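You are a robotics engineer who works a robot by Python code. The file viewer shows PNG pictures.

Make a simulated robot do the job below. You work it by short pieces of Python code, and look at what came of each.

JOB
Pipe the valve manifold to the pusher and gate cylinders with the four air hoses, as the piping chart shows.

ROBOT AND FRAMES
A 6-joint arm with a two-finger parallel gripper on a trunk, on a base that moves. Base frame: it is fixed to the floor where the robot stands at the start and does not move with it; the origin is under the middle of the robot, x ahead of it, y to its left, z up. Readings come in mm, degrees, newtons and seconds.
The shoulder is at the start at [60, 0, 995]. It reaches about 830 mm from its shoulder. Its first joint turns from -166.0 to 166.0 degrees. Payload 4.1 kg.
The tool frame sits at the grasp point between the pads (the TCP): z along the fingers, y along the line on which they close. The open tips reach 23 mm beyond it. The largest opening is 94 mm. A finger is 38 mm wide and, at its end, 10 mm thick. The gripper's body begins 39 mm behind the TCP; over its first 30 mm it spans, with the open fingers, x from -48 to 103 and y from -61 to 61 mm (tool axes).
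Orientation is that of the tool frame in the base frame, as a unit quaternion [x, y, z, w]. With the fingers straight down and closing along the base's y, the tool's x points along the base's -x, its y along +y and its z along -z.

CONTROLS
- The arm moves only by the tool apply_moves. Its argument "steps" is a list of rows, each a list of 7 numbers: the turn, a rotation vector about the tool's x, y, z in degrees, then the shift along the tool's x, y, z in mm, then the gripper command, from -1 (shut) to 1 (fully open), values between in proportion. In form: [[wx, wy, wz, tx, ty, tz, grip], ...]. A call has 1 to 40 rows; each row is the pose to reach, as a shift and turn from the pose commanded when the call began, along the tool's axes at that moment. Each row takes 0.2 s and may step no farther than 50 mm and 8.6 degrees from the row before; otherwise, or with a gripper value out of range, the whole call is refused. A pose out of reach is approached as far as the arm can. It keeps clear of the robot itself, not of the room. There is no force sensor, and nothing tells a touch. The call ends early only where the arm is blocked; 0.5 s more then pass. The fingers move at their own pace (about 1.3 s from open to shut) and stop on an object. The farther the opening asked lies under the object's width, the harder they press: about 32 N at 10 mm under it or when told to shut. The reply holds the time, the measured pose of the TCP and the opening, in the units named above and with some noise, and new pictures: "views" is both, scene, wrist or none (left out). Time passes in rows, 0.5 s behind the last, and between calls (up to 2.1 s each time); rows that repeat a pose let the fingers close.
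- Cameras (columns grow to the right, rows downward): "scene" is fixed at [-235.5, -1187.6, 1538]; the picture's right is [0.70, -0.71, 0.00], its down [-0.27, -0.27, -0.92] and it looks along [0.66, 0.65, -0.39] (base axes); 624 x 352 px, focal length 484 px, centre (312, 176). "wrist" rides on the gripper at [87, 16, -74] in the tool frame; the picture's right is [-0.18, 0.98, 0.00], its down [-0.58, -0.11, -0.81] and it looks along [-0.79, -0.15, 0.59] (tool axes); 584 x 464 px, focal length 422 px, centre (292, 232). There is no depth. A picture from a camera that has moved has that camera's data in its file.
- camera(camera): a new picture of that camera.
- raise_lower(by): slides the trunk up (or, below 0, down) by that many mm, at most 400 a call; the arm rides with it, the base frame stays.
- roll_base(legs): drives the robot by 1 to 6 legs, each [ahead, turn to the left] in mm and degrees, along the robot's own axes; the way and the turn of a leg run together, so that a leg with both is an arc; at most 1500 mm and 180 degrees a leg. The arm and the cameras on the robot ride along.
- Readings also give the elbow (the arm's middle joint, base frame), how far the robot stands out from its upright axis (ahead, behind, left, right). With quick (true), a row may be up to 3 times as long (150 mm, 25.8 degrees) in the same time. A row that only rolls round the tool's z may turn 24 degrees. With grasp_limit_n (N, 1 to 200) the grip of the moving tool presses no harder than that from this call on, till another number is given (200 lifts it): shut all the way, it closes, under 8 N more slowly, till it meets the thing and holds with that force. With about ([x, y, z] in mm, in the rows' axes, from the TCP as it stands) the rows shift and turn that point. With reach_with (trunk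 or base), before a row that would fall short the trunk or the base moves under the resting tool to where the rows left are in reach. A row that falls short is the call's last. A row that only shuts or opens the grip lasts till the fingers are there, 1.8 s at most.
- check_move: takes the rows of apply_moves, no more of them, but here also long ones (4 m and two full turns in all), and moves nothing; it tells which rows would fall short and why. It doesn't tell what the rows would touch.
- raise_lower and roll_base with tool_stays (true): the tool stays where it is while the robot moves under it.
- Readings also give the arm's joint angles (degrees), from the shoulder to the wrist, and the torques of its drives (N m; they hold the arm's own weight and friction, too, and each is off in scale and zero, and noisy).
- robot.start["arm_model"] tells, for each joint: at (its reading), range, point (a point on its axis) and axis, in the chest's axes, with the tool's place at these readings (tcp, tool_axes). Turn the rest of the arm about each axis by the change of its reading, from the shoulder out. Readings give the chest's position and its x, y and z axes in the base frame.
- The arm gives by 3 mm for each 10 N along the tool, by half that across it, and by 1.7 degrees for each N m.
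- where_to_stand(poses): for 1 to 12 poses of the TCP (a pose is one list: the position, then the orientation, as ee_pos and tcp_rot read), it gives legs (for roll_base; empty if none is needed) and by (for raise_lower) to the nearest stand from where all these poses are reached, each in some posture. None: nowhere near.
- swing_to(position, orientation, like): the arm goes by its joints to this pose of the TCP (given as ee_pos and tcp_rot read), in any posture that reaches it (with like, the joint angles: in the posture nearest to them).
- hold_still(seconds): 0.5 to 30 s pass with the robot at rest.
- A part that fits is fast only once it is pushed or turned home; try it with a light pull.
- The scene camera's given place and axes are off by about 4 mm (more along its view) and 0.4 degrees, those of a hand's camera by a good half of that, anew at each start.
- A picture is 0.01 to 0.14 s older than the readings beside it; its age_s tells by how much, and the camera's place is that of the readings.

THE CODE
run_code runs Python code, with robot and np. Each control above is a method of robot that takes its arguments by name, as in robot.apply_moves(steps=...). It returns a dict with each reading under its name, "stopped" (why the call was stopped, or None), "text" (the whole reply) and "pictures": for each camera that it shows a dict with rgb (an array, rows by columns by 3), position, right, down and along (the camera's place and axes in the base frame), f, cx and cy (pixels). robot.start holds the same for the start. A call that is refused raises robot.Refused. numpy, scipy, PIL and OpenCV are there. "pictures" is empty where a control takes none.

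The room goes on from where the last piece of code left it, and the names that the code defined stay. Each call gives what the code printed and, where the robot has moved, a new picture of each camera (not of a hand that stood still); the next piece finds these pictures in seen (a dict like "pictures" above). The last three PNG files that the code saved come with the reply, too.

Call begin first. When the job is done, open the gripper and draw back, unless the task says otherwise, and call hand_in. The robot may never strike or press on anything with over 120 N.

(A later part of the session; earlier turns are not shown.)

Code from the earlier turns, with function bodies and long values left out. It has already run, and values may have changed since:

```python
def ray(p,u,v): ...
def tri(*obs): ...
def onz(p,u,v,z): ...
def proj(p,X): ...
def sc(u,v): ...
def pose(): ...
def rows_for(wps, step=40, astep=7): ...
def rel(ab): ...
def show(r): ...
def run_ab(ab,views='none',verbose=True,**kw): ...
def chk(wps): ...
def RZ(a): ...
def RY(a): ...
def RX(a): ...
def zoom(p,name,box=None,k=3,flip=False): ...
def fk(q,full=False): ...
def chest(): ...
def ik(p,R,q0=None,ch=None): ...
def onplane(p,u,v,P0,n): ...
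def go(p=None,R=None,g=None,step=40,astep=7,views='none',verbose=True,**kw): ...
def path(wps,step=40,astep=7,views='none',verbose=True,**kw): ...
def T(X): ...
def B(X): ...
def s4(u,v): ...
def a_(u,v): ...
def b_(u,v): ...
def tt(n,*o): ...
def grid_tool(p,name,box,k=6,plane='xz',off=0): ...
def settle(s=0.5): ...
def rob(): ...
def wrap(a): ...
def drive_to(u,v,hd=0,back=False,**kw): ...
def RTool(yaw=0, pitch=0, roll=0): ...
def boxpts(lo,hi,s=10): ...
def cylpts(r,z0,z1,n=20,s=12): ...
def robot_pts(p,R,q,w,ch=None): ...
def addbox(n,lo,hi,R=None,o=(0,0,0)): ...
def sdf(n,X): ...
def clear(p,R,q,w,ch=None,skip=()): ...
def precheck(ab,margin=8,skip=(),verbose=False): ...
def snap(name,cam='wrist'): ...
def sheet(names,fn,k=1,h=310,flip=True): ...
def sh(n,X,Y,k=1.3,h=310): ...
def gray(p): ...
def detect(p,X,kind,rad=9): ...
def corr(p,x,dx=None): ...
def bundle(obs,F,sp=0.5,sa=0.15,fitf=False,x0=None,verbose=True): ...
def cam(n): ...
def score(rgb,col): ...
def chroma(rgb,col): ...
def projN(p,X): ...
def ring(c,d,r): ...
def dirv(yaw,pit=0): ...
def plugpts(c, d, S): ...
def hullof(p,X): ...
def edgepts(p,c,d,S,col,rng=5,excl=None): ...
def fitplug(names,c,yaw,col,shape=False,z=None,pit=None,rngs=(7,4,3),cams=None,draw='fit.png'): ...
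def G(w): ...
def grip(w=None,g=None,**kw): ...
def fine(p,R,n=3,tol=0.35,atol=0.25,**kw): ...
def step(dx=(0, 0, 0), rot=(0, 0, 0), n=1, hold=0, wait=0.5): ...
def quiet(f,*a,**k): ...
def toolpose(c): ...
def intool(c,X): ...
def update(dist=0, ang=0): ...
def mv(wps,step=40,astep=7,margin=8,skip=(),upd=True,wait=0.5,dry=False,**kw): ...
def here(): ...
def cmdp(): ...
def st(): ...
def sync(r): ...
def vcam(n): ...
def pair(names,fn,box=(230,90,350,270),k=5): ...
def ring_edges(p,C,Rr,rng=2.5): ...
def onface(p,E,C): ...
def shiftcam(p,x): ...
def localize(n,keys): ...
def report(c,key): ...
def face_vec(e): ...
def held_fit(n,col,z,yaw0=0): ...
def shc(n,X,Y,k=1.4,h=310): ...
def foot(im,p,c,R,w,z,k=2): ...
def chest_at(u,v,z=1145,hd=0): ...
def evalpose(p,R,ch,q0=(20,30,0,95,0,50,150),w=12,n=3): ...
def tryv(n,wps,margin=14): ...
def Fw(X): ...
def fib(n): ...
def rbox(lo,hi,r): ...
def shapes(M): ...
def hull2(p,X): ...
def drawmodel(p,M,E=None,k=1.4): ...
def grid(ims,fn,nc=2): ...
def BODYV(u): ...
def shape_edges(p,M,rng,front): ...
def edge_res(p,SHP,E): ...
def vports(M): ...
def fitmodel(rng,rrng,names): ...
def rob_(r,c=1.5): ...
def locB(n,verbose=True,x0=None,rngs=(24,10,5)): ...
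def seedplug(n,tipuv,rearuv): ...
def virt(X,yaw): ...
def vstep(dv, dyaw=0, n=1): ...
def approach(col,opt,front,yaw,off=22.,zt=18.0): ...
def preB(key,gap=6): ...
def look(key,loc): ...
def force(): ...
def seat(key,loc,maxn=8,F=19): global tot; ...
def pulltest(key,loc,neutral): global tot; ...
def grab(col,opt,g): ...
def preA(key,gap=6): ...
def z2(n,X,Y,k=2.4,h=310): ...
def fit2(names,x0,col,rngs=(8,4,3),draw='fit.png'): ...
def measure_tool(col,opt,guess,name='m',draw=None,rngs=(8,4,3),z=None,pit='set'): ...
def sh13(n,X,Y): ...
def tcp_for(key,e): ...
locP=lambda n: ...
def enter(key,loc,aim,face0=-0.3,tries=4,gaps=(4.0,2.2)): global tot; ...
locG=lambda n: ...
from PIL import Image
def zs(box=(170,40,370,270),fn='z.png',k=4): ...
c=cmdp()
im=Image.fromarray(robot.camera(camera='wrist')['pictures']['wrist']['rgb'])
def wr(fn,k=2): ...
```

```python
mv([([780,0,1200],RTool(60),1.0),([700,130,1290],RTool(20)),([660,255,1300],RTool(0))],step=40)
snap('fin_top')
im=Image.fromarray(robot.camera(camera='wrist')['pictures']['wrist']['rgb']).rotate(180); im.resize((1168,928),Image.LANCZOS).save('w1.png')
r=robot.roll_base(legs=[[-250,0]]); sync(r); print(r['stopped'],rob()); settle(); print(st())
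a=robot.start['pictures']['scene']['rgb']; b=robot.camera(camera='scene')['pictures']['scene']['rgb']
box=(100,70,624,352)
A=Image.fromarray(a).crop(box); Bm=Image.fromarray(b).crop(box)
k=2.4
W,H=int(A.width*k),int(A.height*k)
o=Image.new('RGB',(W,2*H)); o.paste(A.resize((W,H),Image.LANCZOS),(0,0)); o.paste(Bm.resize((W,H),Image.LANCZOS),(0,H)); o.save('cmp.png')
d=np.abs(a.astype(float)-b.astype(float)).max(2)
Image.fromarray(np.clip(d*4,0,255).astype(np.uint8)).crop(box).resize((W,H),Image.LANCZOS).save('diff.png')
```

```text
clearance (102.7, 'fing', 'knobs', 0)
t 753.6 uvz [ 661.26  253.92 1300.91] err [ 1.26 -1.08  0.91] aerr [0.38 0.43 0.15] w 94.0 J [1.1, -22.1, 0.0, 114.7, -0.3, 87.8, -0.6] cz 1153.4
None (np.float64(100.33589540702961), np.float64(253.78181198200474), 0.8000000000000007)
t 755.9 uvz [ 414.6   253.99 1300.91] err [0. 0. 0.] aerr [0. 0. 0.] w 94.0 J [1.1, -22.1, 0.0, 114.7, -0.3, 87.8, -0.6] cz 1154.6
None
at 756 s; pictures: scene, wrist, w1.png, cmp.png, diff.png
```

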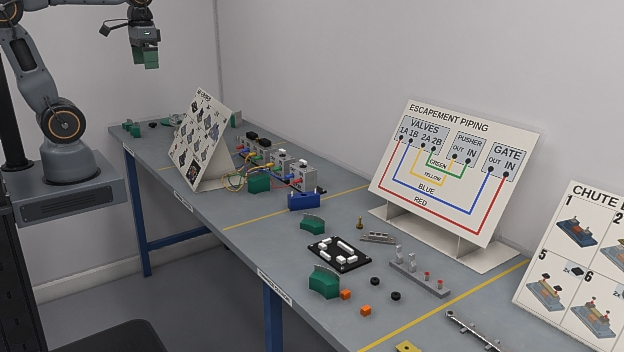

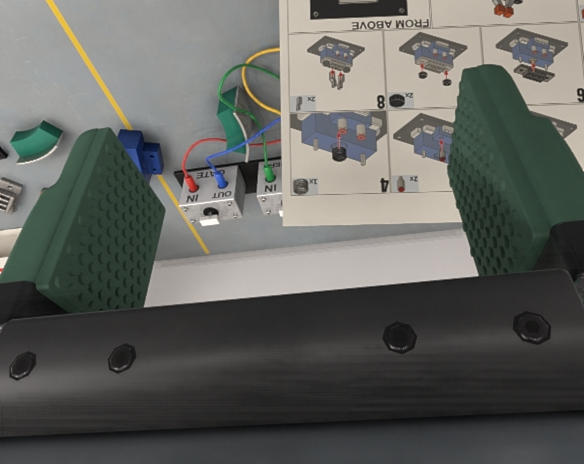

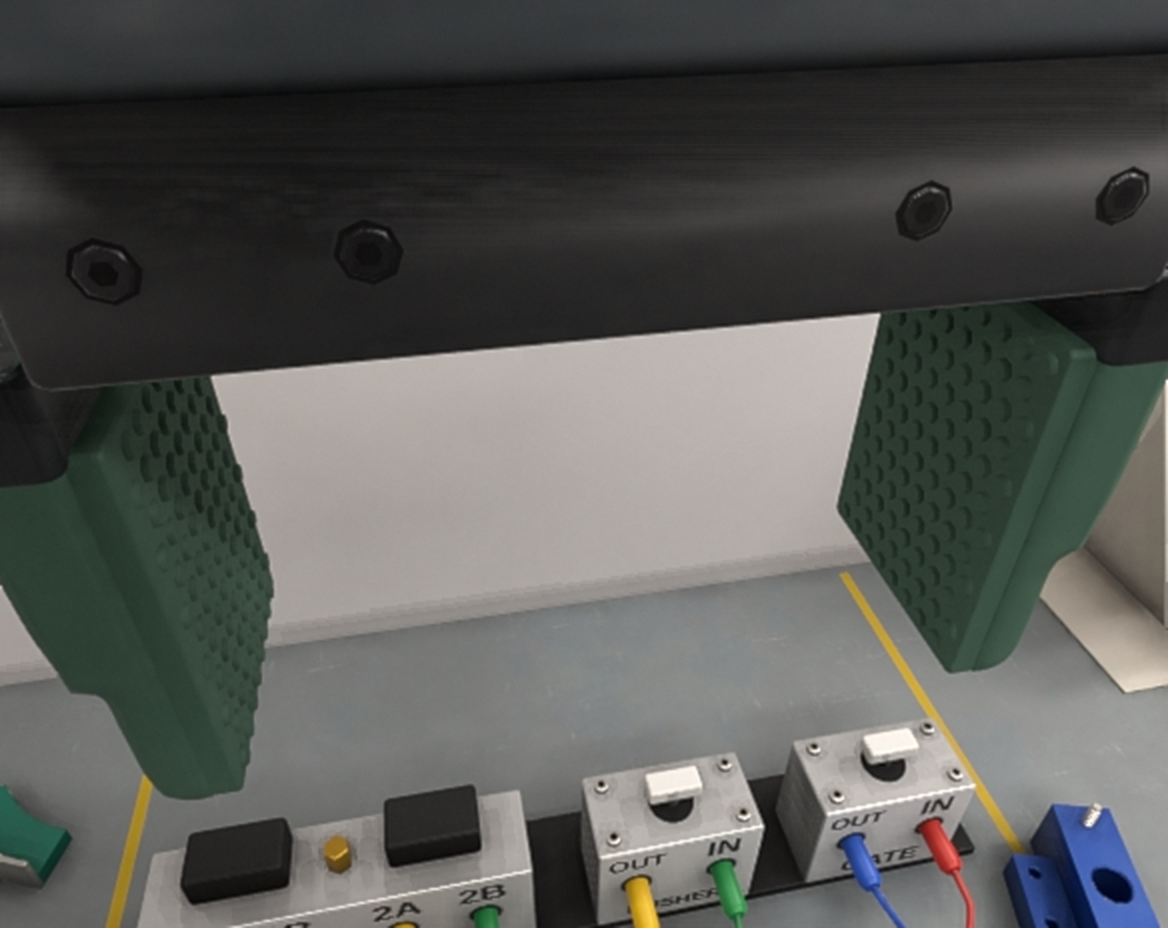

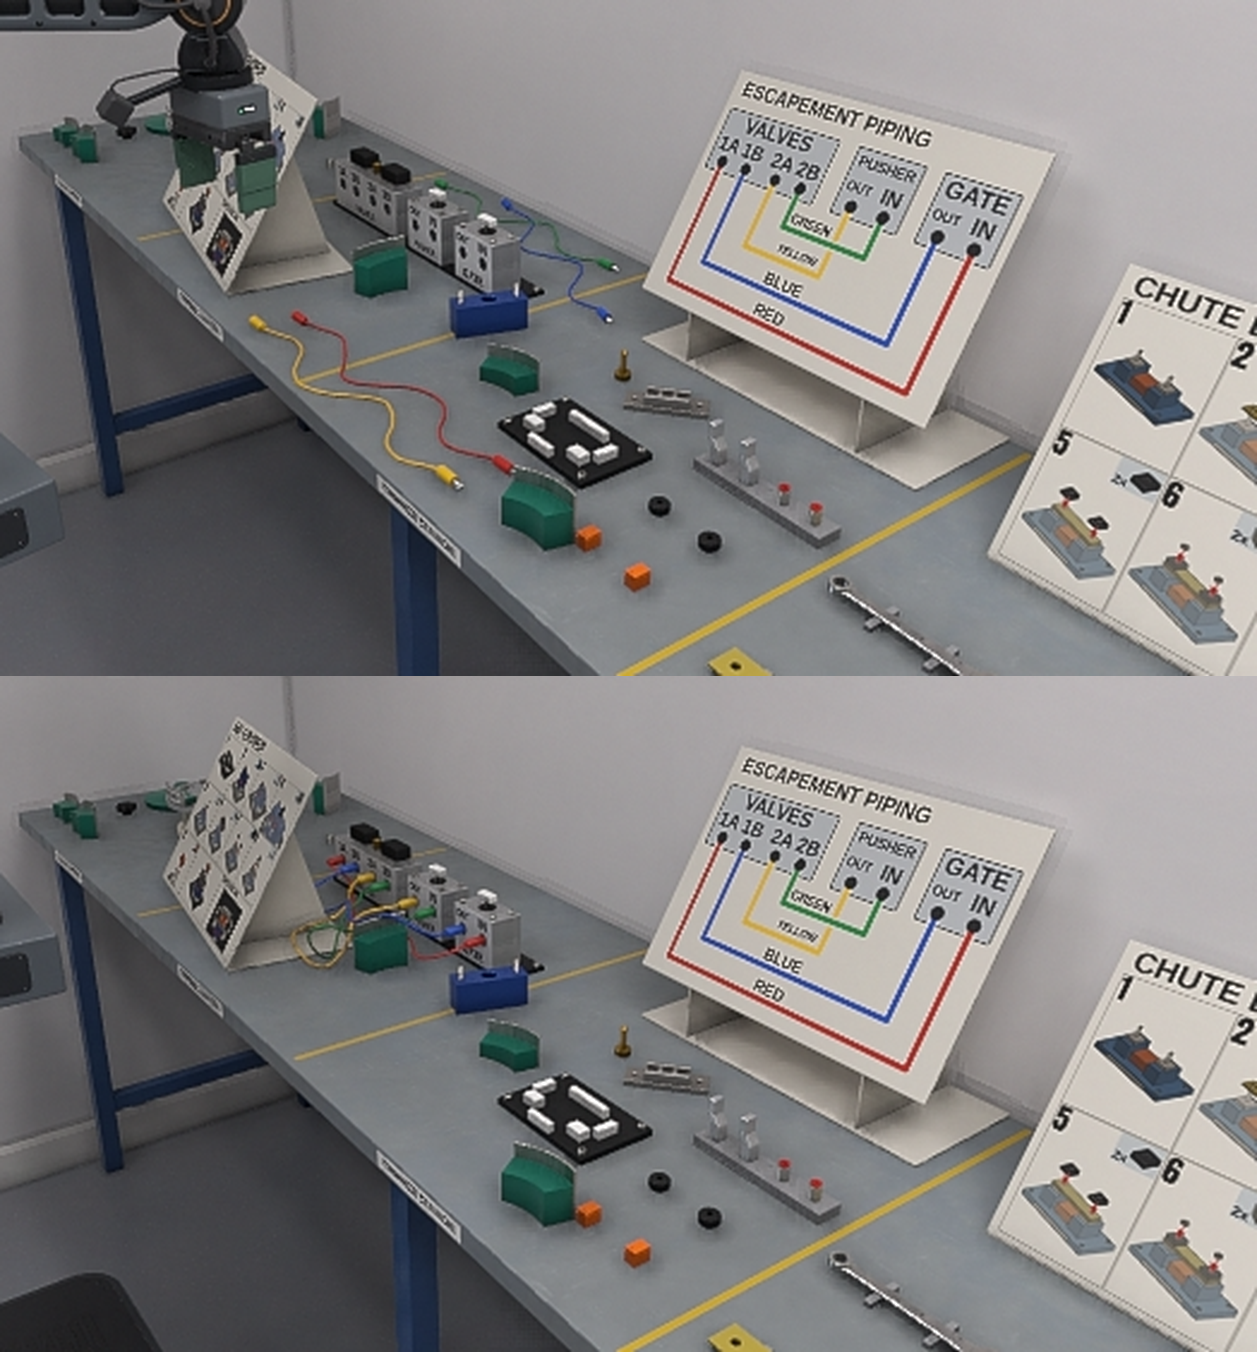

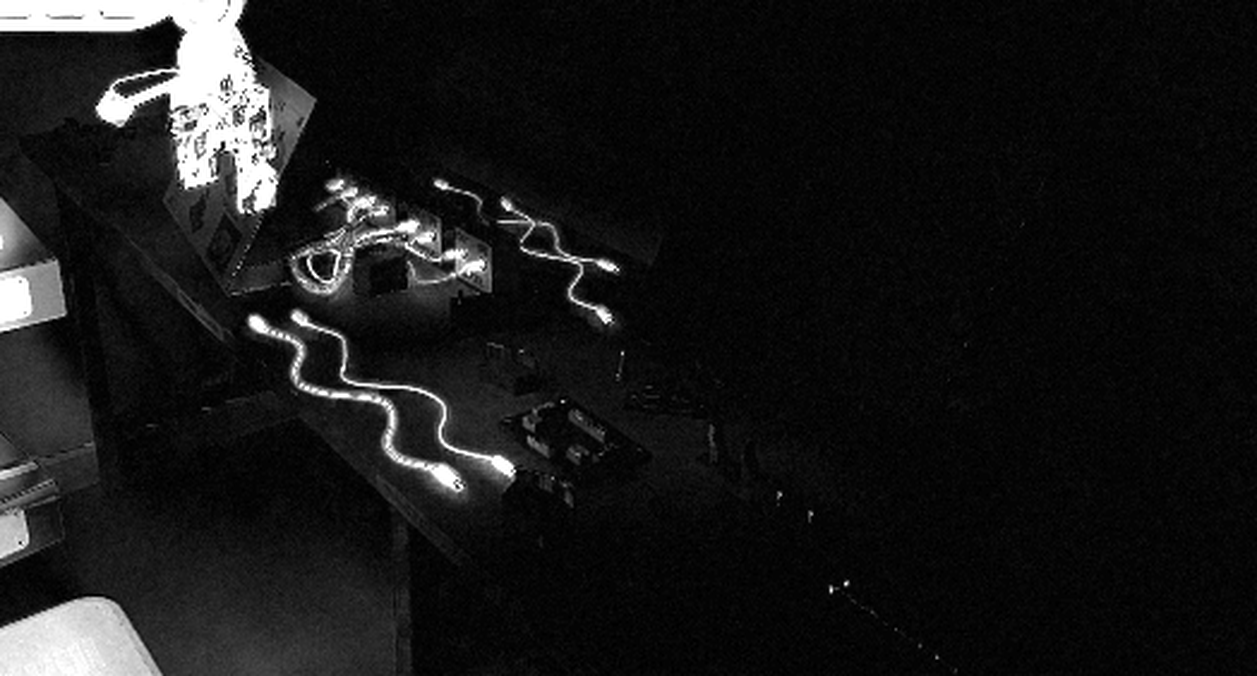

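Request:
hand_in()

```text
Handed in.
```

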